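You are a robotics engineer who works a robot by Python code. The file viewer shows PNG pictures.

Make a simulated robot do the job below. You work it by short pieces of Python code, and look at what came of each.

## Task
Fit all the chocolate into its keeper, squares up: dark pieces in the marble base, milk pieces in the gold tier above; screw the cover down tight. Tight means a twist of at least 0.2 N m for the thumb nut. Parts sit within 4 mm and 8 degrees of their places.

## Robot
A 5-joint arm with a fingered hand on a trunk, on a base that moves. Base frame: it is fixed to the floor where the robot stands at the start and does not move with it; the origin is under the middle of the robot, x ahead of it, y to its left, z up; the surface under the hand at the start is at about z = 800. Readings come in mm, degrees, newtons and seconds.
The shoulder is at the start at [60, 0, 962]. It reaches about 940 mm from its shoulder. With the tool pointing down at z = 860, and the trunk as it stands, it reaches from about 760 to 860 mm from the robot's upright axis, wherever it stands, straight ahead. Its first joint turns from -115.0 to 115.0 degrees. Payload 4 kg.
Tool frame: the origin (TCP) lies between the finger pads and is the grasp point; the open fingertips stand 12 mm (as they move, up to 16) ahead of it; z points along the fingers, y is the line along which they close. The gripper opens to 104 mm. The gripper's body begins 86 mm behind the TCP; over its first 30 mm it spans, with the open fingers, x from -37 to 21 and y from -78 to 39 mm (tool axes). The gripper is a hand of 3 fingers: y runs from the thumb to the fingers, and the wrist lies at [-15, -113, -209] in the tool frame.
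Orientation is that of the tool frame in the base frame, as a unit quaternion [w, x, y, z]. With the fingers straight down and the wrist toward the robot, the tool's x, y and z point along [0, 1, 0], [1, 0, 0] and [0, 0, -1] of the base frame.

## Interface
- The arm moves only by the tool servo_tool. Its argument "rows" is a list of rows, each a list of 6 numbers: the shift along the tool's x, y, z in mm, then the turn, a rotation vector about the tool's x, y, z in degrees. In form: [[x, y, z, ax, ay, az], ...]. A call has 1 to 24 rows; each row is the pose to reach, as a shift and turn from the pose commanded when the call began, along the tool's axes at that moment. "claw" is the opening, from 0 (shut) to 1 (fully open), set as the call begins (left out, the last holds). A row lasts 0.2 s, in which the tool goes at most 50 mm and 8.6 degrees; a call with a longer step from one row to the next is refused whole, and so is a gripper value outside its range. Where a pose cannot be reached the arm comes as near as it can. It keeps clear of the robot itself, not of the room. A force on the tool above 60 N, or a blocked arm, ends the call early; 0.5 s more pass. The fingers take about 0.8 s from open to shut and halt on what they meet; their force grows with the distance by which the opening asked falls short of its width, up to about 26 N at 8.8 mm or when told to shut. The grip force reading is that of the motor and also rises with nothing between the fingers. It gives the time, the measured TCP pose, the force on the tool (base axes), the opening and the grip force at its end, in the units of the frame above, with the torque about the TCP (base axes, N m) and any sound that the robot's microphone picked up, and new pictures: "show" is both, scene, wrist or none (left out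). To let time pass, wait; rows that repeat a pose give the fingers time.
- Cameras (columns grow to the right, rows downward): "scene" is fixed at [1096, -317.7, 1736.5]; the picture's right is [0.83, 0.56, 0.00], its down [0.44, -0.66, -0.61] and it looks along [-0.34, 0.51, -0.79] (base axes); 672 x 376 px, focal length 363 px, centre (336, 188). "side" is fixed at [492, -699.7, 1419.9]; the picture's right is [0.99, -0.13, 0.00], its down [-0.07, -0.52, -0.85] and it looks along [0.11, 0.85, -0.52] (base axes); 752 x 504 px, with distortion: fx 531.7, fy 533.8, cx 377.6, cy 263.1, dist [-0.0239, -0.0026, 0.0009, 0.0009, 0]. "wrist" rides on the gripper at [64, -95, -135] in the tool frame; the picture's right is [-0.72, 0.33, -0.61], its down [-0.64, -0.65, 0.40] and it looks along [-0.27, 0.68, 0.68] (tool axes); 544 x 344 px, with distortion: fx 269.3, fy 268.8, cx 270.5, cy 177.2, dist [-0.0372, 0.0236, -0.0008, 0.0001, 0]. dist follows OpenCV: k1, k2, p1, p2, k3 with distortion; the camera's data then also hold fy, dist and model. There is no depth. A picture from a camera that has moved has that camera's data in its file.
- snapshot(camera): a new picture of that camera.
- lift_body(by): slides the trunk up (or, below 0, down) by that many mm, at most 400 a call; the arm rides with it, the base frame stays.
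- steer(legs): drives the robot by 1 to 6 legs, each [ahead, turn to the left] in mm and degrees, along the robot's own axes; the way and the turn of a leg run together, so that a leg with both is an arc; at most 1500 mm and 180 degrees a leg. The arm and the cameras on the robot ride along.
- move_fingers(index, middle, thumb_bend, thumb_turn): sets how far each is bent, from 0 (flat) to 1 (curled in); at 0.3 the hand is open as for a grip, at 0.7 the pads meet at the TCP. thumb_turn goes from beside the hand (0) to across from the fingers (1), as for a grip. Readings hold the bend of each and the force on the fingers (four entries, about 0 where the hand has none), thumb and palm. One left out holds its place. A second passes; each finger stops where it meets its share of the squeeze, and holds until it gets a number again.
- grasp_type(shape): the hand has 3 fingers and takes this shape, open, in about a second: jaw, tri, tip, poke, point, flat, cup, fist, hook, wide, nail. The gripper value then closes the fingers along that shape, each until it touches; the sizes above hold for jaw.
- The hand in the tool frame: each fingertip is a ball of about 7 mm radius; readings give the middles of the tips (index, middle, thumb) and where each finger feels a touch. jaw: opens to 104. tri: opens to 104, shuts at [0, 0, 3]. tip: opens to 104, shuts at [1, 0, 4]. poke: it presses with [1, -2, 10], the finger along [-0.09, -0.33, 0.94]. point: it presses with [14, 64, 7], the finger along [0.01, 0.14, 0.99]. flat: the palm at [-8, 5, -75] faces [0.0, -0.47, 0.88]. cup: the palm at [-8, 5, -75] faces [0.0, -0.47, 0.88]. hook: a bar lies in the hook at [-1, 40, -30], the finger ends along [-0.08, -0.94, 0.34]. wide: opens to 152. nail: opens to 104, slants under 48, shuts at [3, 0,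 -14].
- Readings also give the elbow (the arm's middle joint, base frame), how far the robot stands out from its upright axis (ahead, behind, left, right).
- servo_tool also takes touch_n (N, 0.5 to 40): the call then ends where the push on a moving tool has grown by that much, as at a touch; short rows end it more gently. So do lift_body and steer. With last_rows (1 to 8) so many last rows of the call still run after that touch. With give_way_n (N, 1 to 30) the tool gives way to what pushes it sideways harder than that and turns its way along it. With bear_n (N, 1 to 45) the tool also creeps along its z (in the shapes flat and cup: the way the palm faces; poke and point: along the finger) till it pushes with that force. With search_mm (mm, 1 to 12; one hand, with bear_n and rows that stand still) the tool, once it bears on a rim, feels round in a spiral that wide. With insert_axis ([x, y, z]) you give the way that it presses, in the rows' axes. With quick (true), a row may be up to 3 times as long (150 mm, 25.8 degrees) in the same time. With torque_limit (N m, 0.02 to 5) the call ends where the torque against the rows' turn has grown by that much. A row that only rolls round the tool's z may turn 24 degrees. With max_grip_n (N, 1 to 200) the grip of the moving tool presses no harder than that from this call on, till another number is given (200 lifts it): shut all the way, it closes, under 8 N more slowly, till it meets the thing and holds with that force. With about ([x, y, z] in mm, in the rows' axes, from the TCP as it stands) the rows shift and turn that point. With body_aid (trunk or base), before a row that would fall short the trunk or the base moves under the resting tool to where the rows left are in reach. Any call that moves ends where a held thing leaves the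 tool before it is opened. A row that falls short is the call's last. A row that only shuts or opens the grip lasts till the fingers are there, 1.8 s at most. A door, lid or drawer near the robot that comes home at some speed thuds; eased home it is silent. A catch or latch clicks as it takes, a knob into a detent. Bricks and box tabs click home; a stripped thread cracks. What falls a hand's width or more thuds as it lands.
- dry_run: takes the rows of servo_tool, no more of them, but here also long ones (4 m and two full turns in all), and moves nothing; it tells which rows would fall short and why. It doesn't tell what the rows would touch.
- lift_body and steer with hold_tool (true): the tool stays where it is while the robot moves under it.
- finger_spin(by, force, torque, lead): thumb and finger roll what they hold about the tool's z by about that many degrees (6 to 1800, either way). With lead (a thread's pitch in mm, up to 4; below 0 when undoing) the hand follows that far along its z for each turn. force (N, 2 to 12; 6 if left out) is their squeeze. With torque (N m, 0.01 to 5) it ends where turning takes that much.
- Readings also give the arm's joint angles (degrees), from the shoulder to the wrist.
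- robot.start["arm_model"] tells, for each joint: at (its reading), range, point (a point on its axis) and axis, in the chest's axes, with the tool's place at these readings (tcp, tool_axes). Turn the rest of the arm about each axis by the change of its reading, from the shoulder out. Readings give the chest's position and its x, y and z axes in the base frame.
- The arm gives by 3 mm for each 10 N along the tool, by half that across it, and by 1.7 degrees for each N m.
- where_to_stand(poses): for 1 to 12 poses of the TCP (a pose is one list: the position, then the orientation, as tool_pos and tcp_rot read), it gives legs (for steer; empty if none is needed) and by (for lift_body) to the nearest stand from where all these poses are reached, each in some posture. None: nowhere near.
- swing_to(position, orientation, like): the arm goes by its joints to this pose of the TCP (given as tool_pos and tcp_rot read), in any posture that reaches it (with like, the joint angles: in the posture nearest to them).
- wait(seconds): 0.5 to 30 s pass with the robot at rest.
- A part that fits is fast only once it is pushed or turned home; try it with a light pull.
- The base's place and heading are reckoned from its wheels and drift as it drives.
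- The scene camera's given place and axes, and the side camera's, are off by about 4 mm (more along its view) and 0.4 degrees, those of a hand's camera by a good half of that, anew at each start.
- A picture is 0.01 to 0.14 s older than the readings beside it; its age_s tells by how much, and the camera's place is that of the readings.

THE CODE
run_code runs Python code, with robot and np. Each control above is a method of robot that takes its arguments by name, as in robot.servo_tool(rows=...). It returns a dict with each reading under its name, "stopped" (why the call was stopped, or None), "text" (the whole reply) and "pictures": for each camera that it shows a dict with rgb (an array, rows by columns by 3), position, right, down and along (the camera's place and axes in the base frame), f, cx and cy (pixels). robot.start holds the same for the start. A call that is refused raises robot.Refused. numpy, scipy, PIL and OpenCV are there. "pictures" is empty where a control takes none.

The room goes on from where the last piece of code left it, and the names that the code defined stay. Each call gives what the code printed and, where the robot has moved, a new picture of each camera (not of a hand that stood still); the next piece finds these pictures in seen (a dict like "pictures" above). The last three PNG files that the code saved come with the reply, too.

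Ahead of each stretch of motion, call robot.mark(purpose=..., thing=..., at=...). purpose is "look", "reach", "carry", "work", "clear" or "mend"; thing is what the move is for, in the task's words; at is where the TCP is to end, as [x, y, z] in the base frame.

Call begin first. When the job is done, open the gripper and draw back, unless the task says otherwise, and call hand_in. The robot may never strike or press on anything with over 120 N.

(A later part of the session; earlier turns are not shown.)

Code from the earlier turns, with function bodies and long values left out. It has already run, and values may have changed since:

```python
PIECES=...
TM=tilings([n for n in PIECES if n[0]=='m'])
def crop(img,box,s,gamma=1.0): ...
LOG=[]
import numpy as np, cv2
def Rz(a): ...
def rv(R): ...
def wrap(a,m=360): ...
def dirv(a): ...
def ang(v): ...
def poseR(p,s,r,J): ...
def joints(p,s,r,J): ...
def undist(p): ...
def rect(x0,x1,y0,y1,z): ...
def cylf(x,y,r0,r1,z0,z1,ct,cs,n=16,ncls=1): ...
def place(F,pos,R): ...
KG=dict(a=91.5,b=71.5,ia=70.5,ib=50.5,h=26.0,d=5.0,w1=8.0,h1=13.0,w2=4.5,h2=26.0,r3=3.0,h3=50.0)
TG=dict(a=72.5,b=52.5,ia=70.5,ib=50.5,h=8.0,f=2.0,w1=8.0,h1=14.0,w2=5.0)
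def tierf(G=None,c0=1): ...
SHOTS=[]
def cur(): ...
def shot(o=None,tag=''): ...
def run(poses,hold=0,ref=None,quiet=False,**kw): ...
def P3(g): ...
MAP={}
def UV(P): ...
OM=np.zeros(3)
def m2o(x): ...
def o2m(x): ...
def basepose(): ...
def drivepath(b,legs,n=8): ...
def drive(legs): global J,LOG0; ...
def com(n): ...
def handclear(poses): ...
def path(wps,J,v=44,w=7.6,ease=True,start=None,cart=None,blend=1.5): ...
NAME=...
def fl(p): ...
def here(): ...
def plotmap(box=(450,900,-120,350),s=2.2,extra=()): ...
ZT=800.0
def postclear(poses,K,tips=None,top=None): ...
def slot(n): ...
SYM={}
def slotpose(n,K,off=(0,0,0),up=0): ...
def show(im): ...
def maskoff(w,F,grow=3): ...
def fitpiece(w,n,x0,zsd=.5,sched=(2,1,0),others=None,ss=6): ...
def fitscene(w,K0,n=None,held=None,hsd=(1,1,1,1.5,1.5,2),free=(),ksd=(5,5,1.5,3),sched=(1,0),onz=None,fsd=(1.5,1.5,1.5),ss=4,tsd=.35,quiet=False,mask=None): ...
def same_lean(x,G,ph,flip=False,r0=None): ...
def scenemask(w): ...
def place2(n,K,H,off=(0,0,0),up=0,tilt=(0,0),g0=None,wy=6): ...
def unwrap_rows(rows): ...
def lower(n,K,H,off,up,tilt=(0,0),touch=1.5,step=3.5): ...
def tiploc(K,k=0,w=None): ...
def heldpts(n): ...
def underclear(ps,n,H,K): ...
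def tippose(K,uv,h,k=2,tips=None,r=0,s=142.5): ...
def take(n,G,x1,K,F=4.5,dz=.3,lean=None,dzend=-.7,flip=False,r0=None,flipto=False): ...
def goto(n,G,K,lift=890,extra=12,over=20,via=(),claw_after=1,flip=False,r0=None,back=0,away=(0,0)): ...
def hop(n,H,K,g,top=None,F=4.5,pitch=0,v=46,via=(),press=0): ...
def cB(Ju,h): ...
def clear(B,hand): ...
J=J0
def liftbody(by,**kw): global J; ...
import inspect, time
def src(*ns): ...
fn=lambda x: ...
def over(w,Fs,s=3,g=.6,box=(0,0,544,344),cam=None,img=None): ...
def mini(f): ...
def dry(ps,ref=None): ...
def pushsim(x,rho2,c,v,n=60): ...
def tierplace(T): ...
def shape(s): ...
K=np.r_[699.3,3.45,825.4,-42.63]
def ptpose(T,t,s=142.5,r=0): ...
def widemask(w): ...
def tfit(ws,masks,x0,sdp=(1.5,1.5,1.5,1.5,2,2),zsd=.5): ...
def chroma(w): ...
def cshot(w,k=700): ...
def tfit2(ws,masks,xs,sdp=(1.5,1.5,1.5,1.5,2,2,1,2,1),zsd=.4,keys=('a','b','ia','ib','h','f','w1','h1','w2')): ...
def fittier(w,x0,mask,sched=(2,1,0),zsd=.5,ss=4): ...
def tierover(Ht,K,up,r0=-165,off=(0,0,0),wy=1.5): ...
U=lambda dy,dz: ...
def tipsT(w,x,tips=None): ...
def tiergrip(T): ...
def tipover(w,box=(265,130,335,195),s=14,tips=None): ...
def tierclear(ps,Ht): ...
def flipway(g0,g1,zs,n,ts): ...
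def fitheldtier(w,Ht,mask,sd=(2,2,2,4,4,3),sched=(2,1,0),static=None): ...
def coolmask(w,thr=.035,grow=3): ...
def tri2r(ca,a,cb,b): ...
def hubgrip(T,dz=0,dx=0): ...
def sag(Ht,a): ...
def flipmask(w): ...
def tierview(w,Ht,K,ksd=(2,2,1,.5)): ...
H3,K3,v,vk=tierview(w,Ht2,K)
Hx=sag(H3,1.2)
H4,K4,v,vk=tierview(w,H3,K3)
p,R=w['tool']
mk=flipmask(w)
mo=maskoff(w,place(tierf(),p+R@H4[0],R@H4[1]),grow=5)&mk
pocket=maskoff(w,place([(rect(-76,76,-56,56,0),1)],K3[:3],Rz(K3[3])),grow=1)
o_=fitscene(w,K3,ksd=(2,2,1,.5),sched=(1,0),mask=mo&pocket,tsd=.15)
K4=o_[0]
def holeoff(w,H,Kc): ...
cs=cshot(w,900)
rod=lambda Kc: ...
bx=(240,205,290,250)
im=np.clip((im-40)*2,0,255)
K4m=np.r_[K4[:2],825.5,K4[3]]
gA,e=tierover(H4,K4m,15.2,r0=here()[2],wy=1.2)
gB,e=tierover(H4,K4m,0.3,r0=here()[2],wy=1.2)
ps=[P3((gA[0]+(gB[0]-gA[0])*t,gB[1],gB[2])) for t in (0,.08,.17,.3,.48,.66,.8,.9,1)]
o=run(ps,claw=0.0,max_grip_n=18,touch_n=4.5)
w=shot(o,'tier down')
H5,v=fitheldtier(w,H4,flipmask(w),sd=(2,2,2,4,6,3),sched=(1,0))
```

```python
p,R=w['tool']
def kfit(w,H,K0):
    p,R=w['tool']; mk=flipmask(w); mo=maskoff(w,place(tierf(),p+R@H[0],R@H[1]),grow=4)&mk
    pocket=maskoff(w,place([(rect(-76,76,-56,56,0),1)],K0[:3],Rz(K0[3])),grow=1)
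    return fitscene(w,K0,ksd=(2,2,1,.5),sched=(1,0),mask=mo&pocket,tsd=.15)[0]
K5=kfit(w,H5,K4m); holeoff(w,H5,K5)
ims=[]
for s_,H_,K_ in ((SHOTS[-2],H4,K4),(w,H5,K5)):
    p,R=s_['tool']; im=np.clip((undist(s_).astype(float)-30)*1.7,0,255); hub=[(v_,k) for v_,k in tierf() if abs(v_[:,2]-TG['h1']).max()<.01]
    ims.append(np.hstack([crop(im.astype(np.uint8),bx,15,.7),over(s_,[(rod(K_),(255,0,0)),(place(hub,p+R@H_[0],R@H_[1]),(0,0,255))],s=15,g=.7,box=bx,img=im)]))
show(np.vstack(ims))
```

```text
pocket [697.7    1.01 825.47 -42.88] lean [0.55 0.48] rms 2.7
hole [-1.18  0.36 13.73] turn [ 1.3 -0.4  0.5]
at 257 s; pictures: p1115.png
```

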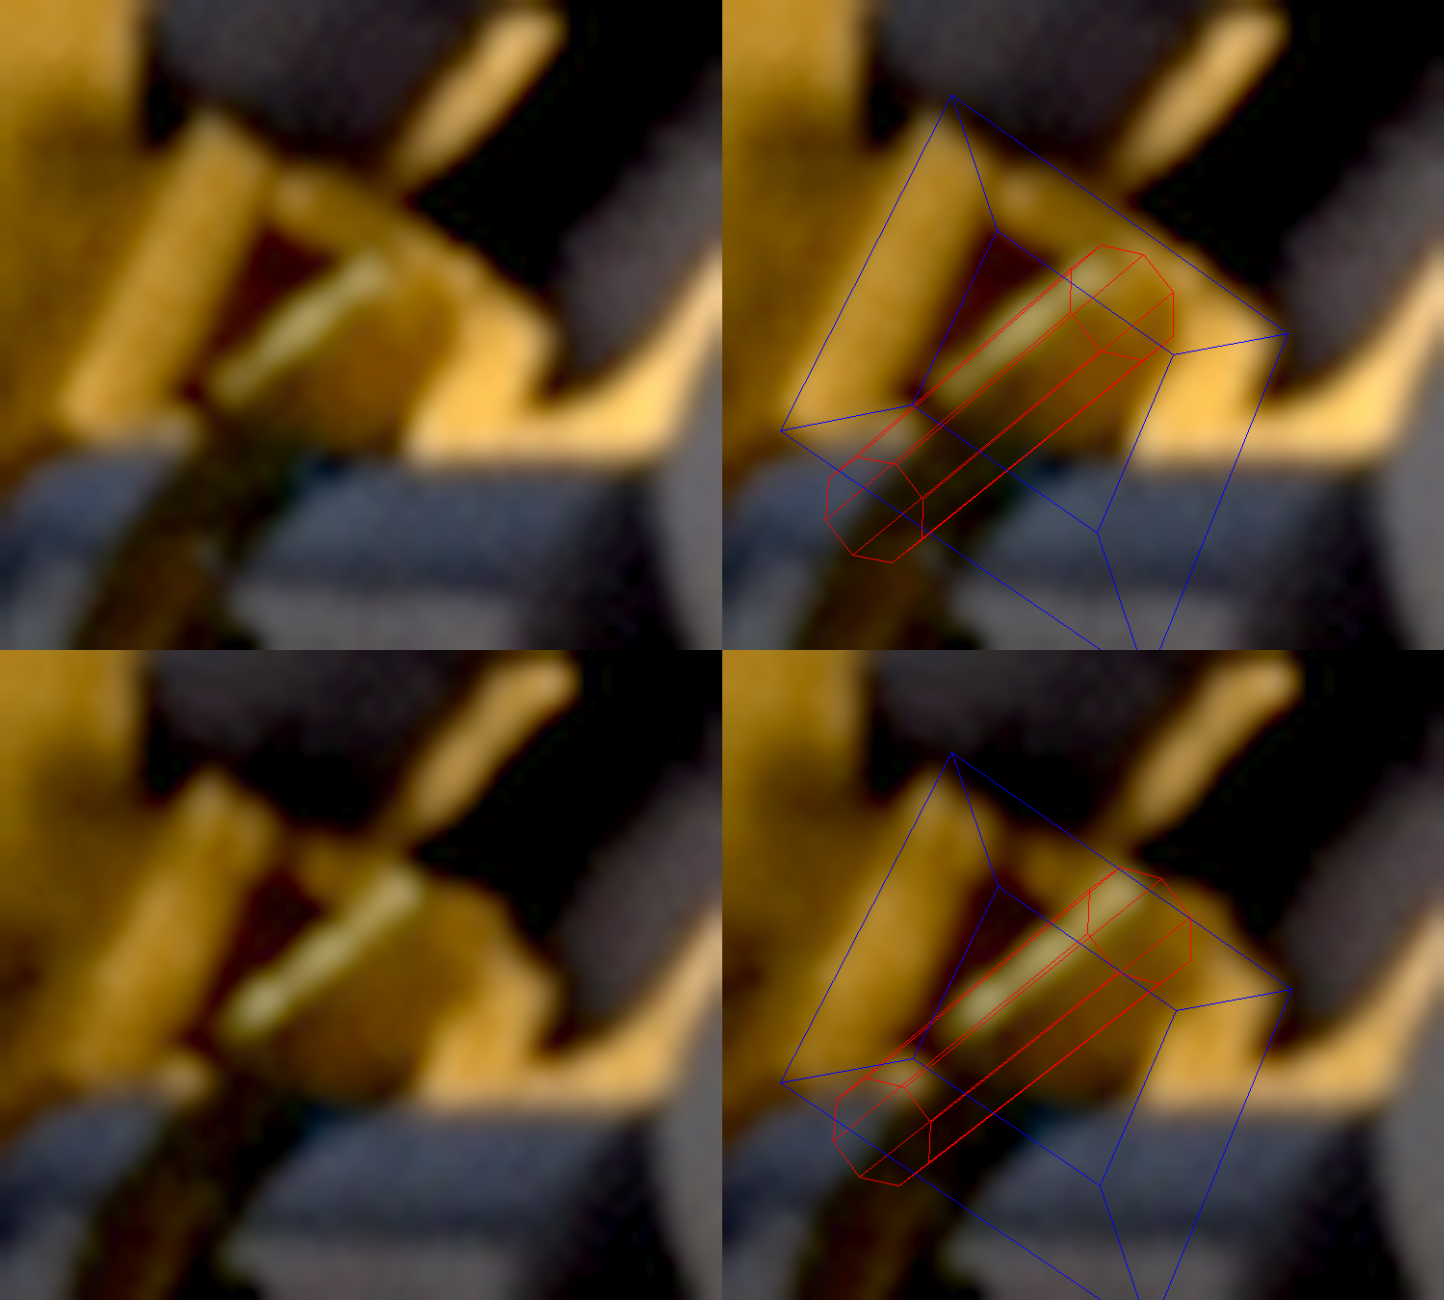

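```python
p,s,r=here(); Qk=Rz(K[3]); d=Qk@[-1.0,.2,0]
ps=[P3((p+d+[0,0,-z],s,r)) for z in (0,1,2.5,4.5,7,9.5,11.5,13,14)]
o=run(ps,claw=0.0,max_grip_n=18,touch_n=6); print(o['finger forces'],o['torque'])
w=shot(o,'tier down 2'); H6,v=fitheldtier(w,H5,flipmask(w),sd=(2,2,2,4,6,3),sched=(2,1,0)); K6=kfit(w,H6,K5); holeoff(w,H6,K6)
```

```text
t=258.8 at [681.3  14.5 845.8] rd-cmd [array([ 2.9, -0.1, -0.7]), array([-2.4,  0.9,  0.4])] [ 0.06  0.17 -0.02] F [-0.5, 1.0, 3.8] w 15.4 grip 17.9
['touch: [[5.9, 8.3, 3.7], [-12.2, 8.4, 6.0], [0.3, -11.0, 1.7]]']
[9.9, 10.1, 0.0, 0.1, 16.2, 0.0] [0.02, 0.14, -0.01]
tier in hand moved [ 0.76 -0.91  0.36 -0.93 -0.03 -0.76] sd [0.03 0.02 0.02 0.04 0.07 0.03] rms 4.7 tips [[-13.0, -13.3, 12.4], [-28.9, -13.0, 10.3], [-19.1, 14.2, 12.9]]
pocket [698.23   1.28 825.19 -42.92] lean [0.37 0.75] rms 2.7
hole [-1.69 -0.46  0.26] turn [ 0.3 -0.4  0.2]
at 259 s; pictures: scene, wrist, side
```

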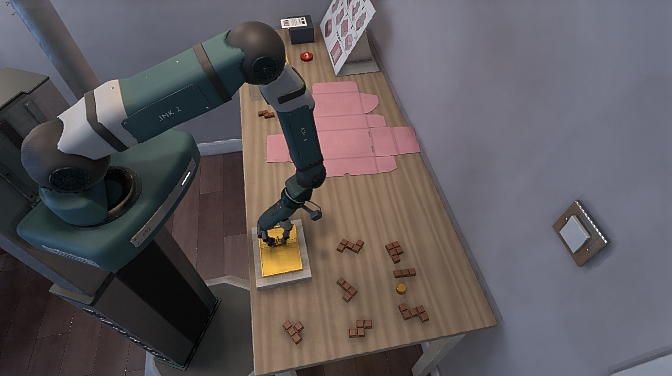

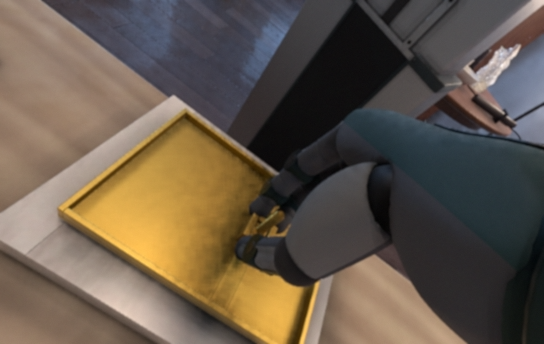

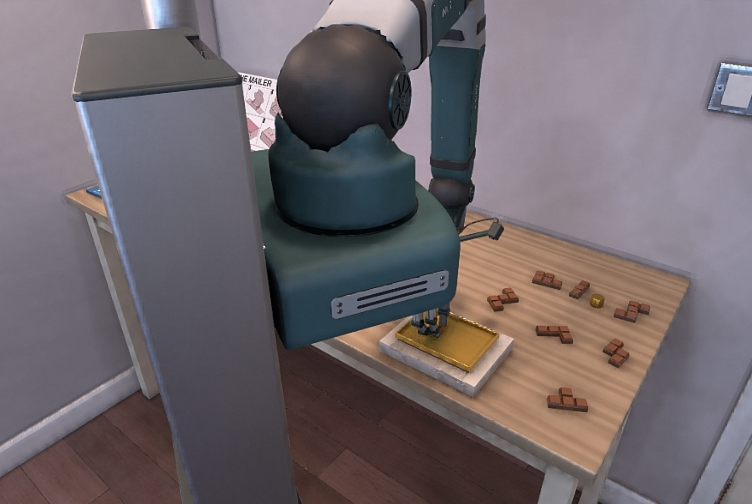

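```python
MAP.pop('tier',None)
def pushrun(cells,c0,th0,paths,rho,mu,Rf,dc=None,rec=0):
    """quasi-static push; cells about the centre of friction (mm); paths (N,S,2); per-sample rho, mu, Rf"""
    N,S,_=paths.shape; c=np.tile(np.array(c0,float),(N,1))+(0 if dc is None else dc); th=np.full(N,np.radians(th0)); out=[]; ar=np.arange(N)
    for k in range(1,S):
        p=paths[:,k]; v=p-paths[:,k-1]; cs,sn=np.cos(th),np.sin(th); d=p-c
        pl=np.c_[cs*d[:,0]+sn*d[:,1],-sn*d[:,0]+cs*d[:,1]]; vl=np.c_[cs*v[:,0]+sn*v[:,1],-sn*v[:,0]+cs*v[:,1]]
        q=np.clip(pl[:,None],cells-9.9,cells+9.9); dd=np.linalg.norm(q-pl[:,None],axis=2); i=dd.argmin(1); q=q[ar,i]; di=np.maximum(dd[ar,i],1e-6)
        n=(q-pl)/di[:,None]; t=np.c_[-n[:,1],n[:,0]]; pen=np.maximum(Rf-di,0)
        a=(q[:,0]*n[:,1]-q[:,1]*n[:,0])/rho; b=(q[:,0]*t[:,1]-q[:,1]*t[:,0])/rho; Mnn,Mtt,Mnt=1+a*a,1+b*b,a*b; det=Mnn*Mtt-Mnt**2
        vt=(vl*t).sum(1); fn=(Mtt*pen-Mnt*vt)/det; ft=(Mnn*vt-Mnt*pen)/det
        sl=np.abs(ft)>mu*fn; sg=np.sign(ft)*mu; lam=pen/np.maximum(Mnn+sg*Mnt,.2); fn=np.where(sl,lam,fn); ft=np.where(sl,sg*lam,ft)
        on=pen>0; fn*=on; ft*=on; f=fn[:,None]*n+ft[:,None]*t
        c=c+np.c_[cs*f[:,0]-sn*f[:,1],sn*f[:,0]+cs*f[:,1]]; th=th+(a*fn+b*ft)/rho
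        if rec and k%rec==0: out.append(np.c_[c,np.degrees(th)])
    X=np.c_[c,np.degrees(th)]
    return (X,np.array(out+[X])) if rec else X
def cellsC(n): return np.array(PIECES[n]['cells'],float)*20-com(n)[:2]
def rho0(n):
    C=cellsC(n); g=np.linspace(-9,9,7); U=np.array([c+[a,b] for c in C for a in g for b in g]); Q=np.array([c+[a,b] for c in C for a in(-9.8,9.8) for b in(-9.8,9.8)])
    return np.linalg.norm(U,axis=1).mean(),np.linalg.norm(Q,axis=1).mean()
for n in [k for k in MAP if k[0]=='m']: print(n,PIECES[n]['cells'],com(n)[:2],np.round(rho0(n),1),'turn',TM[0][n][0],'slot',slot(n)[1])
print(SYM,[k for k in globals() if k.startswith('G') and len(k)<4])
print(mini(clear)[:900])
plotmap(box=(300,1250,-350,550),s=1.5)
```

```text
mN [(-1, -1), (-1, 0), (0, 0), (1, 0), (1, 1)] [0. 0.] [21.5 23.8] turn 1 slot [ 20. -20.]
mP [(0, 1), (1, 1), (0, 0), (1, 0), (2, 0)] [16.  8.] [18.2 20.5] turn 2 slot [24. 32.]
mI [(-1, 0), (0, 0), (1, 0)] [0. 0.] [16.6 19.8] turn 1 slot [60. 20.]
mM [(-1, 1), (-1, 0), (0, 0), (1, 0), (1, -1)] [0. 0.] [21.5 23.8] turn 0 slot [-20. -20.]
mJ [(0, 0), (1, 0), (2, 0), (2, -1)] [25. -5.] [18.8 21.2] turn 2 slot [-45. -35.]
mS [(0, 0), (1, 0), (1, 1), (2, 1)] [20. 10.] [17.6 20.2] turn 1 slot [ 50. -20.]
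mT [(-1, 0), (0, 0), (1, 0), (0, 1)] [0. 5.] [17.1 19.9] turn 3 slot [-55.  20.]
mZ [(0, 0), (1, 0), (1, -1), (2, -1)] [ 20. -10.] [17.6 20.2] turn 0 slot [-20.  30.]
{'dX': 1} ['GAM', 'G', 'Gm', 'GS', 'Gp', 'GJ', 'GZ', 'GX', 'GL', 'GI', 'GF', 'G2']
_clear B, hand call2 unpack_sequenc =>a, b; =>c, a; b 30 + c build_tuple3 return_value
at 259 s; pictures: none, as the robot has not moved
```

```python
def gslot(n,col,dx,y0,y1):
    k=TM[0][n][0]+SYM.get(n,0); c=slot(n)[1]; Q=Rz(-90*k)[:2,:2]
    return tuple(tuple((Q@(np.array([20*(col-3)+dx,y])-c)+com(n)[:2]).round(2).tolist()) for y in (20*(y0-2)-16.4,20*(y1-2)+15.6))
GSPEC={'mT':(0,4,2,4),'mJ':(1,-2.5,0,0),'mM':(3,-2.5,0,1),'mZ':(3,0,3,3),'mP':(4,4,3,4),'mN':(4,0,0,2),'mS':(6,-2.5,0,1),'mI':(6,0,2,4)}
def psi(n,x,G,Jxy):
    t,i=[x[:2]+(Rz(x[2])@np.r_[a,0])[:2] for a in G]; m=(t+i)/2; return wrap(ang(i-t)-ang(m-Jxy)),np.linalg.norm(m-Jxy)
K=np.r_[699.3,3.45,825.4,-42.63]
b=basepose(); print(b,MAP['K'],OM)
for legs in ([[-70,6]],[[-60,0]],[[-85,0]]):
    b1=drivepath(b,legs)[-1]; Jm=b1[:2]+60*dirv(b1[2])[:2]; print(legs,'J',UV(Jm).round(),'margins',np.round(clear(drivepath(b,legs)[1:],np.array([350,-100.]))))
    Jo=m2o(np.r_[Jm,0])[:2]
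    for n,sp in GSPEC.items():
        s=''
        for sy in ((0,2) if n in('mN','mM','mZ','mS','mI') else (0,)):
            SYM[n]=sy; G=gslot(n,*sp); a,ra=psi(n,m2o(MAP[n]),G,Jo); t,rt=psi(n,slotpose(n,K)[[0,1,3]],G,Jo); s+=' sym%d: pick %4.0f (r %3.0f) place %3.0f (r %3.0f) turn %4.0f |'%(sy,a,ra,t,rt,wrap(t-a))
        print(' ',n,s)
```

```text
[ 464.16381033 -241.33997951   17.11181818] [701.   -0.4 -44.1] [ -1.47955822 -14.13325294   1.47      ]
[[-70, 6]] J [491. 152.] margins [266.  92. 570.]
  mT  sym0: pick  150 (r 417) place  -7 (r 368) turn -158 |
  mJ  sym0: pick -130 (r 527) place  -6 (r 307) turn  124 |
  mM  sym0: pick  118 (r 721) place   1 (r 315) turn -117 | sym2: pick  -62 (r 680) place   1 (r 315) turn   63 |
  mZ  sym0: pick   39 (r 700) place   2 (r 365) turn  -38 | sym2: pick -144 (r 692) place   2 (r 365) turn  146 |
  mP  sym0: pick -165 (r 668) place   5 (r 377) turn  170 |
  mN  sym0: pick  -40 (r 544) place   5 (r 326) turn   45 | sym2: pick  140 (r 544) place   5 (r 326) turn -135 |
  mS  sym0: pick   17 (r 566) place  12 (r 322) turn   -5 | sym2: pick -165 (r 582) place  12 (r 322) turn  177 |
  mI  sym0: pick    7 (r 683) place  11 (r 372) turn    4 | sym2: pick -173 (r 684) place  11 (r 372) turn -176 |
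[[-60, 0]] J [498. 160.] margins [262.  91. 573.]
  mT  sym0: pick  150 (r 407) place  -9 (r 361) turn -159 |
  mJ  sym0: pick -131 (r 518) place  -8 (r 300) turn  123 |
  mM  sym0: pick  118 (r 711) place  -0 (r 307) turn -118 | sym2: pick  -62 (r 670) place  -0 (r 307) turn   62 |
  mZ  sym0: pick   38 (r 702) place   0 (r 357) turn  -38 | sym2: pick -145 (r 695) place   0 (r 357) turn  146 |
  mP  sym0: pick -165 (r 660) place   4 (r 368) turn  169 |
  mN  sym0: pick  -40 (r 536) place   4 (r 318) turn   44 | sym2: pick  140 (r 536) place   4 (r 318) turn -136 |
  mS  sym0: pick   17 (r 556) place  11 (r 313) turn   -6 | sym2: pick -165 (r 572) place  11 (r 313) turn  176 |
  mI  sym0: pick    6 (r 674) place  10 (r 363) turn    3 | sym2: pick -174 (r 675) place  10 (r 363) turn -177 |
[[-85, 0]] J [486. 138.] margins [265.  94. 575.]
  mT  sym0: pick  150 (r 432) place  -6 (r 382) turn -156 |
  mJ  sym0: pick -130 (r 542) place  -5 (r 321) turn  125 |
  mM  sym0: pick  118 (r 736) place   2 (r 330) turn -116 | sym2: pick  -62 (r 695) place   2 (r 330) turn   64 |
  mZ  sym0: pick   40 (r 704) place   2 (r 380) turn  -38 | sym2: pick -143 (r 695) place   2 (r 380) turn  145 |
  mP  sym0: pick -164 (r 683) place   6 (r 391) turn  170 |
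  mN  sym0: pick  -39 (r 558) place   6 (r 341) turn   45 | sym2: pick  141 (r 559) place   6 (r 341) turn -135 |
  mS  sym0: pick   17 (r 581) place  12 (r 337) turn   -5 | sym2: pick -165 (r 597) place  12 (r 337) turn  177 |
  mI  sym0: pick    7 (r 698) place  11 (r 387) turn    4 | sym2: pick -173 (r 699) place  11 (r 387) turn -176 |
at 259 s; pictures: none, as the robot has not moved
```

```python
SYM.update(mM=2,mN=0,mZ=0,mS=0,mI=0); GM={n:gslot(n,*sp) for n,sp in GSPEC.items()}
rng=np.random.default_rng(1)
def faces(n):
    S=set(map(tuple,PIECES[n]['cells'])); out=[]
    for c in S:
        for d in ((1,0),(-1,0),(0,1),(0,-1)):
            if (c[0]+d[0],c[1]+d[1]) not in S: out.append((np.array(c)*20.-com(n)[:2]+np.array(d)*9.9,-np.array(d,float)))
    return out
def arcs(P,q0,n0,th0,c0,S=260,gap=10.0):
    """P: along, heading, k1,k2,k3 (1/100mm), length -> finger paths"""
    t0=np.array([-n0[1],n0[0]]); Q=Rz(th0)[:2,:2]; s=np.linspace(0,1,S)
    st=(q0+P[:,:1]*t0-gap*n0)@Q.T+c0; k=(P[:,2:3]*(1-s)**2+2*P[:,3:4]*s*(1-s)+P[:,4:5]*s*s)/100; ds=P[:,5:6]/(S-1)
    h=np.radians(ang(n0)+th0+P[:,1:2])+np.cumsum(k*ds,1)
    return st[:,None]+np.concatenate([np.zeros((len(P),1,2)),np.cumsum(np.stack([np.cos(h),np.sin(h)],2)*ds[...,None],1)[:,:-1]],1)
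def obstacles(n):
    pts=[]
    for m,x in MAP.items():
        x=m2o(x); Q=Rz(x[2])[:2,:2]
        if m in PIECES and m!=n: pts+=[np.r_[x[:2]+Q@(np.array(c)*20.),13.5] for c in PIECES[m]['cells']]
        if m=='nut': pts.append(np.r_[x[:2],14])
        if m=='K': pts+=[np.r_[x[:2]+Q@[a,b],3] for a in np.linspace(-93,93,20) for b in(-73,73)]+[np.r_[x[:2]+Q@[a,b],3] for b in np.linspace(-73,73,16) for a in(-93,93)]
    return np.array(pts)
def uvo(P): 
    M=(np.asarray(P)[...,:2]-OM[:2])@Rz(OM[2])[:2,:2]; return UV(M.reshape(-1,2)).reshape(M.shape)
PM=dict(rho=(.93,1.05,1.2),mu=(.6,1.0,1.5))
def plan_push(n,x,turn,Jo,psit,iters=14,N=90,nf=3,goal=None,verbose=True,wl=1.,S=None):
    C=cellsC(n); c0=x[:2]+(Rz(x[2])@com(n))[:2]; ru=rho0(n)[0]; sg=np.sign(turn); G=np.array(GM[n])-com(n)[:2]; gm=G.mean(0); ga=ang(G[1]-G[0])
    pert=[(r*ru,m) for r in PM['rho'] for m in PM['mu']]; M=len(pert); rho=np.array([p[0] for p in pert]); mu=np.array([p[1] for p in pert])
    r2=np.random.default_rng(3); Rf=r2.uniform(6.2,7.4,M); dc=r2.uniform(-1,1,(M,2)); ob=obstacles(n); ob=ob[np.linalg.norm(ob[:,:2]-c0,axis=1)<200]
    if not len(ob): ob=np.array([[9e3,9e3,1.]])
    L0=abs(np.radians(turn))*42+4; S=S or int(L0/.5)+20; az0=ang(c0-Jo); goal=K[:2] if goal is None else goal
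    def ev(P,q0,n0):
        pa=arcs(P,q0,n0,x[2],c0,S); X,T=pushrun(C,c0,x[2],np.repeat(pa,M,0),np.tile(rho,len(P)),np.tile(mu,len(P)),np.tile(Rf,len(P)),np.tile(dc,(len(P),1)),rec=S//8)
        th=np.radians(X[:,2]); m=X[:,:2]+np.c_[np.cos(th)*gm[0]-np.sin(th)*gm[1],np.sin(th)*gm[0]+np.cos(th)*gm[1]]-Jo
        ps_=X[:,2]+ga-az0-wrap(np.degrees(np.arctan2(m[:,1],m[:,0]))-az0); p0=x[2]+ga-az0; e=(ps_-(p0+turn+wrap(psit-p0-turn))).reshape(-1,M)
        th=np.radians(T[...,2])[...,None]; W=np.stack([T[...,:1]+np.cos(th)*C[:,0]-np.sin(th)*C[:,1],T[...,1:2]+np.sin(th)*C[:,0]+np.cos(th)*C[:,1]],-1)
        Wn=W[:,M//2::M]; d=(np.linalg.norm(Wn[...,None,:]-ob[:,:2],axis=-1)-ob[:,2]-13.5).min((0,2,3)); df=(np.linalg.norm(pa[:,::12,None]-ob[:,:2],axis=-1)-ob[:,2]-9).min((1,2))
        uv=uvo(Wn); ed=np.minimum(np.minimum(uv[...,1]-408,790-uv[...,0]),1000-uv[...,1]).min((0,2))-14
        st=np.linalg.norm(np.clip((pa[:,0]-c0)@Rz(x[2])[:2,:2],C[:,None]-10,C[:,None]+10)-(pa[:,0]-c0)@Rz(x[2])[:2,:2],axis=2).min(0)
        fin=X[M//2::M,:2]; cl=np.minimum(np.minimum(d,df+4),ed-10); rmax=np.linalg.norm(pa-Jo,axis=2).max(1)
        cost=(e**2).mean(1)/100+np.maximum(12-cl,0)**2/20+wl*P[:,5]/100+np.linalg.norm(fin-goal,axis=1)/150+np.maximum(9.8-st,0)**2+np.maximum(rmax-750,0)**2/50
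        return cost,e,cl,pa,X.reshape(-1,M,3)
    fs=sorted(faces(n),key=lambda f:-sg*(f[0][0]*f[1][1]-f[0][1]*f[1][0]))[:nf]; res=[]
    for q0,n0 in fs:
        t0=np.array([-n0[1],n0[0]]); mean=np.array([4*np.sign(q0@t0),0,sg*2.3,sg*2.3,sg*2.3,L0]); sd=np.array([3,15,.6,.6,.6,L0*.15])
        for it in range(iters):
            P=mean+sd*rng.standard_normal((N,6)); P[0]=mean; P[:,0]=P[:,0].clip(-7.5,7.5); P[:,2:5]=P[:,2:5].clip(-5,5); c=ev(P,q0,n0)[0]; E=P[np.argsort(c)[:N//7]]; mean=E.mean(0); sd=.6*E.std(0)*1.25+.4*sd*.7
        c,e,cl,pa,X=ev(mean[None],q0,n0); res.append(dict(cost=c[0],e=e[0],cl=cl[0],path=pa[0],X=X[0],P=mean,face=(q0,n0),c0=c0,x=x.copy()))
        if verbose: print(n,'face',q0.round(),'cost %.2f'%c[0],'err',e[0].round().astype(int),'clear %.0f'%cl[0],'P',mean.round(1),'end uv',uvo(X[0,M//2]).round())
    return min(res,key=lambda r:r['cost'])
b1=drivepath(basepose(),[[-80,0]])[-1]; Jn=m2o(np.r_[b1[:2]+60*dirv(b1[2])[:2],0])[:2]
def psislot(n,Jo): return psi(n,slotpose(n,K)[[0,1,3]],GM[n],Jo)[0]
t0=time.time(); PT=plan_push('mT',m2o(MAP['mT']),-156,Jn,psislot('mT',Jn)); print(time.time()-t0)
```

```text
mT face [-20. -15.] cost 3.03 err [ 6 -1 -7  3 -1 -7  8  5  1] clear 29 P [  6.9  17.   -1.9  -1.7  -1.5 118.1] end uv [726. 539.]
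mT face [20.  5.] cost 2.71 err [ 6 -2 -7 -2 -4 -5  6  4  6] clear 22 P [  5.5  -1.8  -2.   -1.6  -0.5 121.1] end uv [681. 470.]
mT face [-10.  15.] cost 4.50 err [  7 -13 -16  -4  -6  -4  17  16  19] clear 11 P [  7.5  29.2  -2.1  -3.1  -1.4 114.9] end uv [742. 488.]
3.802385091781616
at 259 s; pictures: none, as the robot has not moved
```

```python
TURN={'mT':-156,'mJ':125,'mM':64,'mZ':-38,'mP':170,'mN':45}
PL={'mT':PT}
for n in ('mJ','mM','mZ','mP','mN'): PL[n]=plan_push(n,m2o(MAP[n]),TURN[n],Jn,psislot(n,Jn))
def drawplans(PL,box=(380,810,390,900),s=2.5):
    im=np.full((int((box[3]-box[2])*s),int((box[1]-box[0])*s),3),255,np.uint8); px=lambda P:np.round(np.c_[(uvo(P)[:,0]-box[0])*s,(box[3]-uvo(P)[:,1])*s]).astype(np.int32)
    sq=np.array([[-10,-10],[10,-10],[10,10],[-10,10.]])
    def pc(n,c,th,col,t=1):
        for q in cellsC(n): cv2.polylines(im,[px(c+(q+sq)@Rz(th)[:2,:2].T)],True,col,t)
    for m,x in MAP.items():
        x=m2o(x)
        if m in PIECES: pc(m,x[:2]+(Rz(x[2])@com(m))[:2],x[2],(120,70,40),2)
        if m=='nut': cv2.circle(im,tuple(px(x[None,:2])[0].tolist()),int(13*s),(200,160,0),2)
        if m=='K': cv2.polylines(im,[px(x[:2]+(sq*[9.3,7.3])@Rz(x[2])[:2,:2].T)],True,(90,90,90),2)
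    for n,P in PL.items():
        X=P['X'][len(P['X'])//2]; pc(n,X[:2],X[2],(0,160,0)); cv2.polylines(im,[px(P['path'])],False,(255,0,0),1); cv2.circle(im,tuple(px(P['path'][:1])[0].tolist()),int(7*s),(255,0,0),1); cv2.circle(im,tuple(px(P['path'][-1:])[0].tolist()),int(7*s),(0,0,255),1)
    cv2.line(im,(0,int((box[3]-408)*s)),(int((790-box[0])*s),int((box[3]-408)*s)),(0,0,0)); cv2.line(im,(int((790-box[0])*s),0),(int((790-box[0])*s),int((box[3]-408)*s)),(0,0,0))
    return im
show(drawplans(PL))
```

```text
mJ face [-25.  15.] cost 2.62 err [-3  0  6 -4  0  5 -7 -2 -1] clear 38 P [ -6.5 -20.4   1.5   1.6   1.8 101.3] end uv [652. 648.]
mJ face [  5. -15.] cost 3.73 err [ 17   8   8  -1   1  -2 -13  -9 -13] clear 38 P [ -7.4 -11.4   2.5   1.8   1.7 106.2] end uv [634. 715.]
mJ face [ 15. -25.] cost 2.72 err [-4  2  8 -2  1  6 -8 -7 -4] clear 43 P [ -6.4 -33.8   1.5   1.7   1.4 107.9] end uv [600. 670.]
mM face [-10.  20.] cost 3.22 err [ 4  4  4  0  0 -1 -5 -6 -6] clear 18 P [-7.5 -6.5  2.1  1.6  1.5 57.6] end uv [729. 784.]
mM face [-20.  30.] cost 3.38 err [-1  1  4 -4 -1  2 -6 -2 -2] clear 12 P [ -6.9 -39.4   0.7   1.6   1.8  62. ] end uv [735. 814.]
mM face [ 10. -20.] cost 3.49 err [ 6  5  5  0 -1  1 -8 -8 -7] clear 22 P [-7.5  8.8  3.   1.8  0.4 55.3] end uv [705. 831.]
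mZ face [20. -0.] cost 4.35 err [-2 -2 -4  1  0  1  4  3  3] clear 47 P [ 7.4 14.5 -1.5 -1.5 -2.1 31.4] end uv [-101.  506.]
mZ face [-20.   0.] cost 4.45 err [-1 -2 -3 -1  1  0  3  5  3] clear 47 P [ 7.5 14.6 -1.3 -3.6 -3.2 29.1] end uv [-120.  498.]
mZ face [ 30. -10.] cost 4.40 err [ 1 -1 -4 -1  0  2  2  3  2] clear 47 P [ 4.4 49.4 -1.2 -1.  -2.3 33.9] end uv [-109.  493.]
mP face [ 24. -18.] cost 3.91 err [-7  0  7 -2  2  8 -7 -7 -4] clear 15 P [ -5.1 -19.4   1.4   2.1   1.6 138.6] end uv [510. 828.]
mP face [-16.  22.] cost 6.03 err [ -6   2  14 -13  -1   5 -21 -13 -13] clear 7 P [ -5.6 -40.4   0.9   3.2   2.5 131.6] end uv [564. 809.]
mP face [14. 12.] cost 4.71 err [-16   1  11   4   7  10 -15 -14 -18] clear 11 P [ -7.5 -33.4   2.2   2.7   0.5 137.5] end uv [532. 769.]
mN face [-30. -20.] cost 1.88 err [ 1  2  3 -2 -1  2 -4 -3 -2] clear 54 P [ -6.3 -38.9   0.5   1.5   1.9  45. ] end uv [512. 702.]
mN face [30. 20.] cost 1.76 err [ 1  2  4  1 -1 -1 -3 -5 -4] clear 47 P [ -6.4 -32.8   2.6   1.2   1.5  48.3] end uv [502. 676.]
mN face [-20.  10.] cost 1.74 err [ 1  2  5 -2  0  0 -5 -3 -3] clear 49 P [ -7.4 -26.3   1.7   1.    1.   40.8] end uv [511. 684.]
at 259 s; pictures: p1116.png
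```

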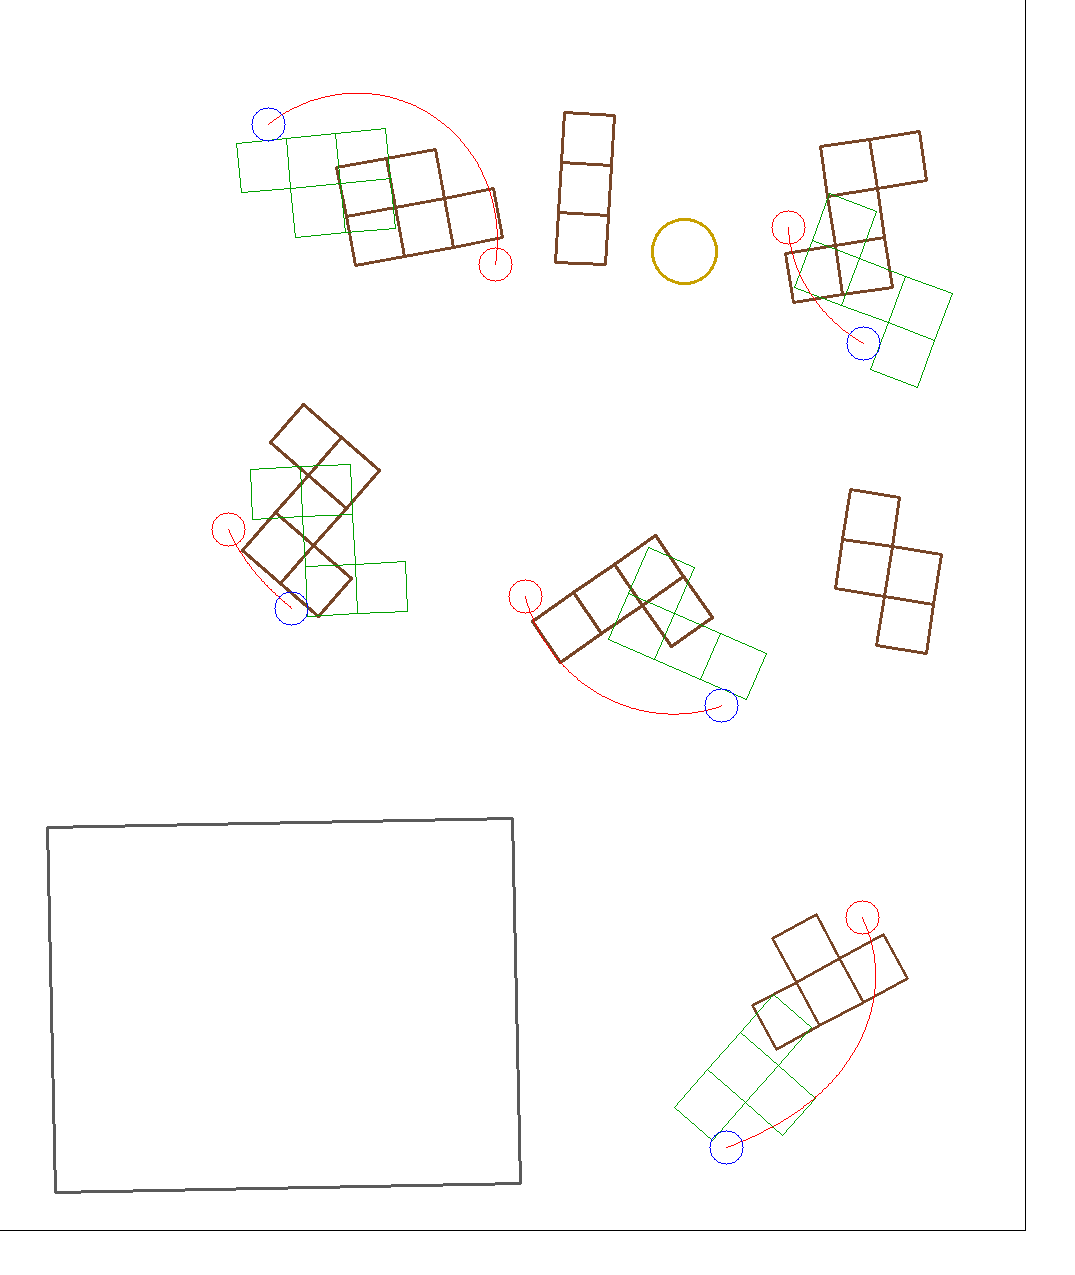

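```python
TI=[0.3,57.6,3.2]; SP=151.5
hd=np.r_[dirv(LOG[-1]['robot x, y, heading'][2])[:2],0]
def ptposeJ(T,t,s,r,Jx):
    t=np.array(t,float); p=np.array(T,float)
    for i in range(5): p=T-poseR(p,s,r,Jx)[0]@t
    return p,s,r
gT=ptpose(np.r_[PT['path'][0],ZT+8.4+32]+80*hd,TI,SP,0); print(gT)
p,s,r=here()
ups=[(p+[0,0,z],s,r) for z in (0.5,1.5,12,30,46)]
g0=ups[-1]; wt=np.r_[.3,.7,np.ones(12),.8,.5,.25]; ts=np.cumsum(wt)/wt.sum(); wp=np.r_[.5,1,1.3,1.3,1.2,np.ones(8),.8,.6,.4,.2]; tp=np.cumsum(wp)/wp.sum()
z=np.interp(ts,[0,.05,.2,.45,1],[g0[0][2],902,908,900,gT[0][2]])
gs=ups+flipway(g0,gT,list(zip(tp,z)),0,ts); ps=[P3(g) for g in gs]
tj=[[6,26,4],[-11,26,4],[0,-26,3]]
print(len(ps),postclear(ps[4:],K,tj,top=20),handclear(ps[4:]),[joints(*g,J).round().astype(int).tolist() for g in gs[::4]])
t=dry(ps); print(t[:120]); assert t.startswith('every row') and postclear(ps[4:],K,tj,top=20)[0]>5
robot.mark(purpose='clear',thing='gold tier',at=fl(gs[4][0]))
o=run(ps[:4],claw=40/152,max_grip_n=200); w=shot(o,'tier placed')
robot.mark(purpose='reach',thing=NAME['mT'],at=fl(gT[0]))
o=run(ps[4:],ref=ps[3],quick=True)
```

```text
(array([ 911.33927953, -118.99863021,  852.09839237]), 151.5, 0)
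22 (18.5, 'pose', 0, 'part', 0) (46.7, 'pose', 1, 'part', 10) [[62, 69, 105, 45, -164], [62, 61, 110, 48, -164], [50, 57, 113, 40, -130], [37, 53, 124, 5, -85], [23, 57, 129, -29, -40], [14, 62, 124, -35, -3]]
every row is in reach
fingertips at the last pose, as now bent (base frame): [[925.0, -110.0, 847.0], [928.0, -126.0, 84
t=260.6 at [680.6  15.  875.5] rd-cmd [array([-0.2,  0.2, -0.8]), array([-3.3,  2.2, -0.3])] [ 0.06  0.   -0.04] F [0.3, 0.3, -0.3] w 40.9 grip 0.0
t=264.6 at [ 913.8 -119.4  852.7] rd-cmd [array([2.7, 0.3, 0. ]), array([ 3.9, -1.5,  1.7])] [-0.08 -0.11  0.25] F [-0.3, 0.1, 0.3] w 40.9 grip 0.0
at 265 s; pictures: scene, wrist, side
```

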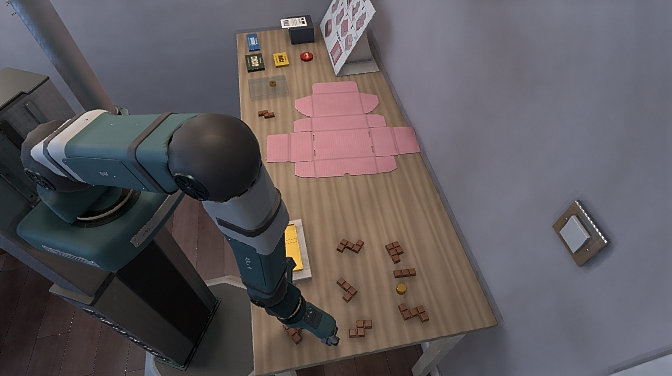

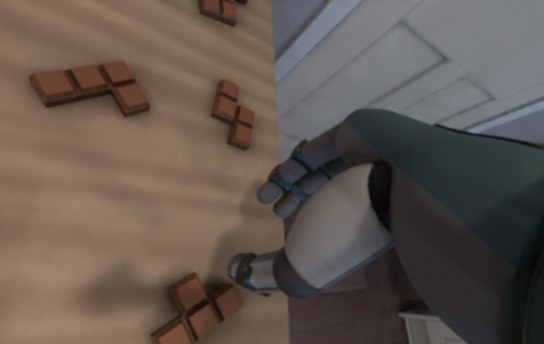

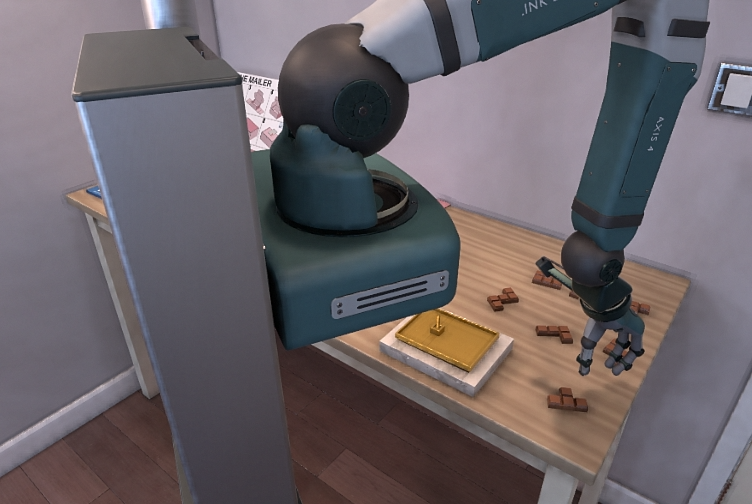

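```python
w0=shot(None,'before backing')
pre={}
for n in ('mT','mJ','mS'):
    m=m2o(MAP[n]); x,v=fitpiece(w0,n,np.r_[m[:2],ZT,m[2]],sched=(3,2,1,0),zsd=.4); pre[n]=x; print('  map',m.round(1))
o=drive([[-80,0]]); shape('tip'); w=shot(None,'over mT')
post={}
for n in ('mT','mJ','mS'):
    x,v=fitpiece(w,n,pre[n],sched=(3,2,1,0),zsd=.4); post[n]=x
print(UV(o2m(np.r_[J[:2],0])))
```

```text
mT fit [ 859.93 -145.2   799.4   -15.46] sd [0.03 0.06 0.18 0.05] rms 1.4
  map [ 860.6 -143.9  -15.2]
mJ fit [885.13  32.29 799.82  -8.25] sd [0.05 0.07 0.12 0.04] rms 1.5
  map [885.6  34.1  -8.9]
mS fit [982.74 -60.57 800.07  37.05] sd [0.18 0.05 0.2  0.1 ] rms 1.7
  map [984.1 -58.9  37.4]
t=266.2 drove [[-80, 0]] stopped None base [395.6, -272.9, 18.4] w 40.9 grip 0.0
t=267.1 tip None 98.1 [[0.1, 57.4, 3.1], [-8.9, -3.5, -42.9], [0.2, -59.0, 2.4]] [0.31, 0.9, 0.33, 0.97] [ 838.6 -143.4  852.5]
mT fit [ 860.24 -143.8   799.21  -15.66] sd [0.12 0.05 0.22 0.11] rms 2.3
mJ fit [885.51  33.53 799.14  -8.25] sd [0.11 0.09 0.14 0.07] rms 1.9
mS fit [982.23 -59.53 799.94  37.16] sd [0.31 0.09 0.24 0.14] rms 2.3
[489.38466834 142.33667175]
at 267 s; pictures: scene, wrist, side
```

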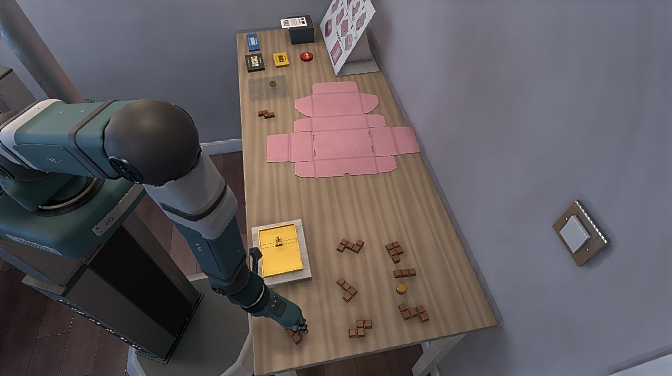

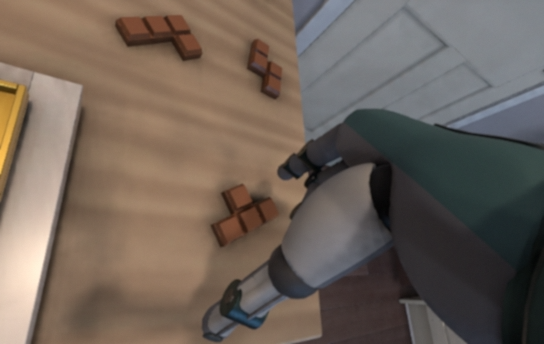

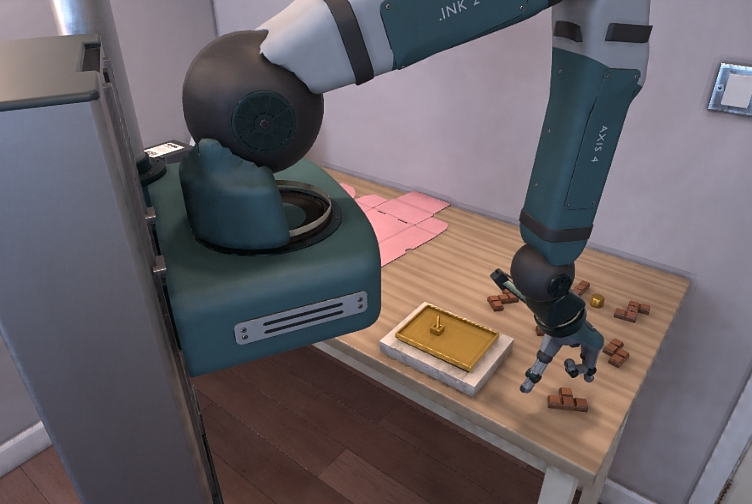

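```python
dsh=np.mean([post[n][:2]-pre[n][:2] for n in pre],0); OM[:2]+=dsh; K[:2]+=dsh; print(dsh)
for n in post: MAP[n]=o2m(post[n][[0,1,3]])
KG0=dict(KG); KG.update(h1=26.4,w1=9.7)
TI=[0.1,57.4,3.1]
def pushrows(pa,zt,step=13,h=8.6,s=SP,r=0,a=0,b=1,tip=None):
    L=np.r_[0,np.cumsum(np.linalg.norm(np.diff(pa,axis=0),axis=1))]; La,Lb=a*L[-1],b*L[-1]; n=max(2,int(np.ceil((Lb-La)/step+1.0)))
    wt=np.ones(n); wt[0]=.5; wt[-1]=.45; T=La+np.cumsum(wt)/wt.sum()*(Lb-La)
    return [ptpose(np.r_[np.interp(t,L,pa[:,0]),np.interp(t,L,pa[:,1]),zt+h],tip or TI,s,r) for t in T]
PT=plan_push('mT',post['mT'][[0,1,3]],-156,J[:2],psislot('mT',J[:2]),goal=post['mT'][:2]+Rz(K[3])[:2,:2]@[-20,40],nf=2)
zt=799.4; pa=PT['path']; A=ptpose(np.r_[pa[0],zt+8.6],TI,SP,0)
gs=pushrows(pa,zt); print(len(gs),'clear',handclear([P3(g) for g in gs]),'thumb',[uvo((P3(g)[0]+P3(g)[1]@[0,-59,2.4])[None])[0].round().tolist() for g in gs[::3]],(cur()[0]-A[0]).round(1))
print(dry([P3(A)]+[P3(g) for g in gs])[:80]); show(drawplans({'mT':PT},box=(560,810,380,620),s=3))
```

```text
[0.05928503 1.22467273]
mT face [-20. -15.] cost 1.68 err [ 6 -1 -8  4 -1 -8  8  5  2] clear 31 P [  5.7  20.8  -1.9  -1.8  -1.7 116. ] end uv [723. 538.]
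mT face [20.  5.] cost 1.95 err [ 6 -4 -8 -2 -3 -3  7  5  8] clear 25 P [  7.2  10.   -2.6  -1.9  -0.2 117.2] end uv [686. 472.]
10 clear (14.3, 'pose', 7, 'part', 9) thumb [[631.0, 381.0], [625.0, 412.0], [639.0, 447.0], [661.0, 467.0]] [63.6 24.2 32.9]
every row is in reach
fingertips at the last pose, as now bent (base frame): [[9
at 267 s; pictures: scene, wrist, side, p1117.png
```

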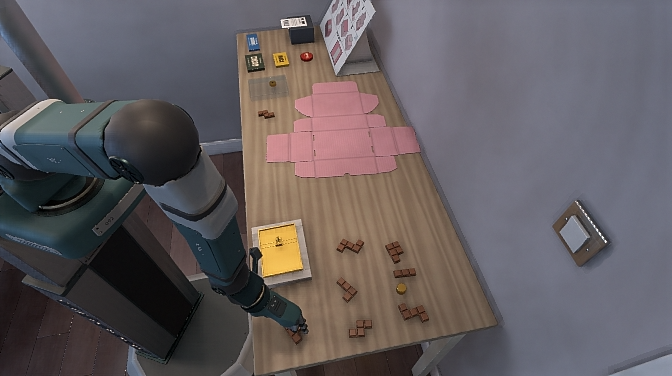

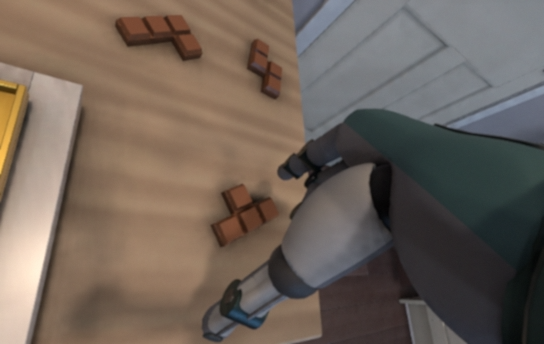

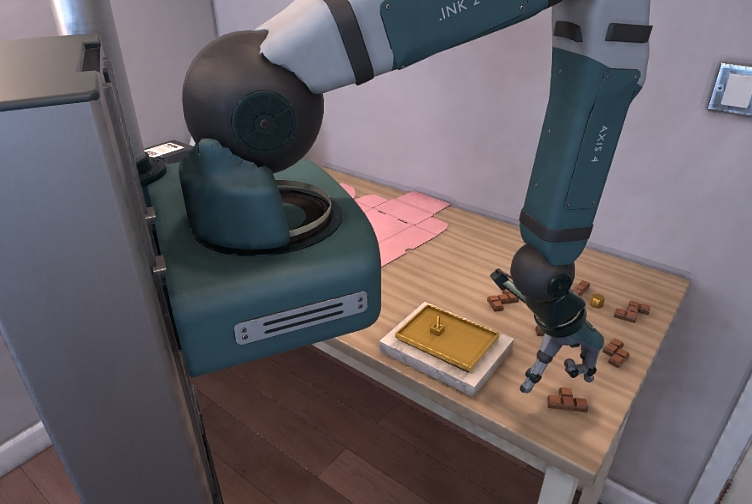

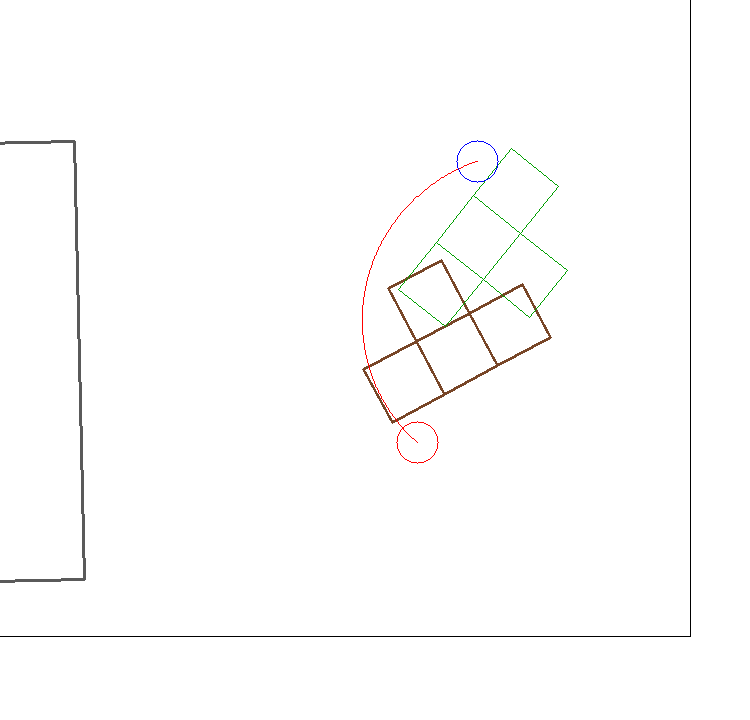

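```python
def pushstart(A,lift=22):
    return path([(A[0]+[0,0,lift],A[1],A[2]),(A[0]+[0,0,2.5],A[1],A[2])],J,v=30,blend=.35)+[P3(A)]
ps=pushstart(A); print([uvo((p_+R_@TI)[None])[0].round().tolist()+[round(float((p_+R_@TI)[2]-zt))] for p_,R_ in ps],uvo(pa[:1]).round())
robot.mark(purpose='work',thing=NAME['mT'],at=fl(gs[-1][0]))
o=run(ps+[P3(g) for g in pushrows(pa,zt,b=.55)]); w=shot(o,'push mT half'); print(o['finger forces'])
def predict(n,x,pa,k=(.93,1.05,1.2),mu=(.4,.7,1.,1.5),Rf=7):
    pr=[(a,b) for a in k for b in mu]; c0=x[:2]+(Rz(x[2])@com(n))[:2]
    X=pushrun(cellsC(n),c0,x[2],np.repeat(pa[None],len(pr),0),np.array([a for a,b in pr])*rho0(n)[0],np.array([b for a,b in pr]),np.full(len(pr),Rf)); return pr,X
def org(n,X): return np.r_[X[:2]-(Rz(X[2])@com(n))[:2],ZT,X[2]]
pr,X=predict('mT',PT['x'],pa[:int(.55*len(pa))+1]); print([(p_,x.round(1).tolist()) for p_,x in zip(pr,X)])
x,v=fitpiece(w,'mT',org('mT',X[6]),sched=(4,3,2,1,0),zsd=.5); print('centre',(x[:2]+(Rz(x[3])@com('mT'))[:2]).round(1)); show(v.pic(4,.7))
```

```text
[[722.0, 524.0, 40], [712.0, 503.0, 36], [703.0, 481.0, 32], [699.0, 473.0, 19], [699.0, 473.0, 11], [699.0, 473.0, 9]] [[699. 473.]]
t=270.0 at [ 805.3 -121.2  820.9] rd-cmd [array([-0.2, -0.5,  2.3]), array([-0.8, -1.2,  1.4])] [-0.02  0.04 -0.2 ] F [0.4, 0.5, -0.5] w 104.0 grip 0.0
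[0.0, 0.0, 0.1, 0.0, 0.0, 0.0]
[((0.93, 0.4), [874.1, -128.5, -107.6]), ((0.93, 0.7), [873.8, -127.1, -110.0]), ((0.93, 1.0), [873.7, -126.2, -111.4]), ((0.93, 1.5), [873.6, -125.7, -112.3]), ((1.05, 0.4), [876.4, -125.8, -103.1]), ((1.05, 0.7), [876.2, -124.6, -104.7]), ((1.05, 1.0), [876.1, -124.4, -105.0]), ((1.05, 1.5), [876.1, -124.4, -105.0]), ((1.2, 0.4), [879.1, -122.7, -96.1]), ((1.2, 0.7), [879.0, -122.6, -96.2]), ((1.2, 1.0), [879.0, -122.6, -96.2]), ((1.2, 1.5), [879.0, -122.6, -96.2])]
mT fit [ 880.88 -117.07  799.95  -73.48] sd [0.39 0.1  0.43 0.35] rms 2.5
centre [ 885.7 -115.7]
at 270 s; pictures: scene, wrist, side, p1118.png
```

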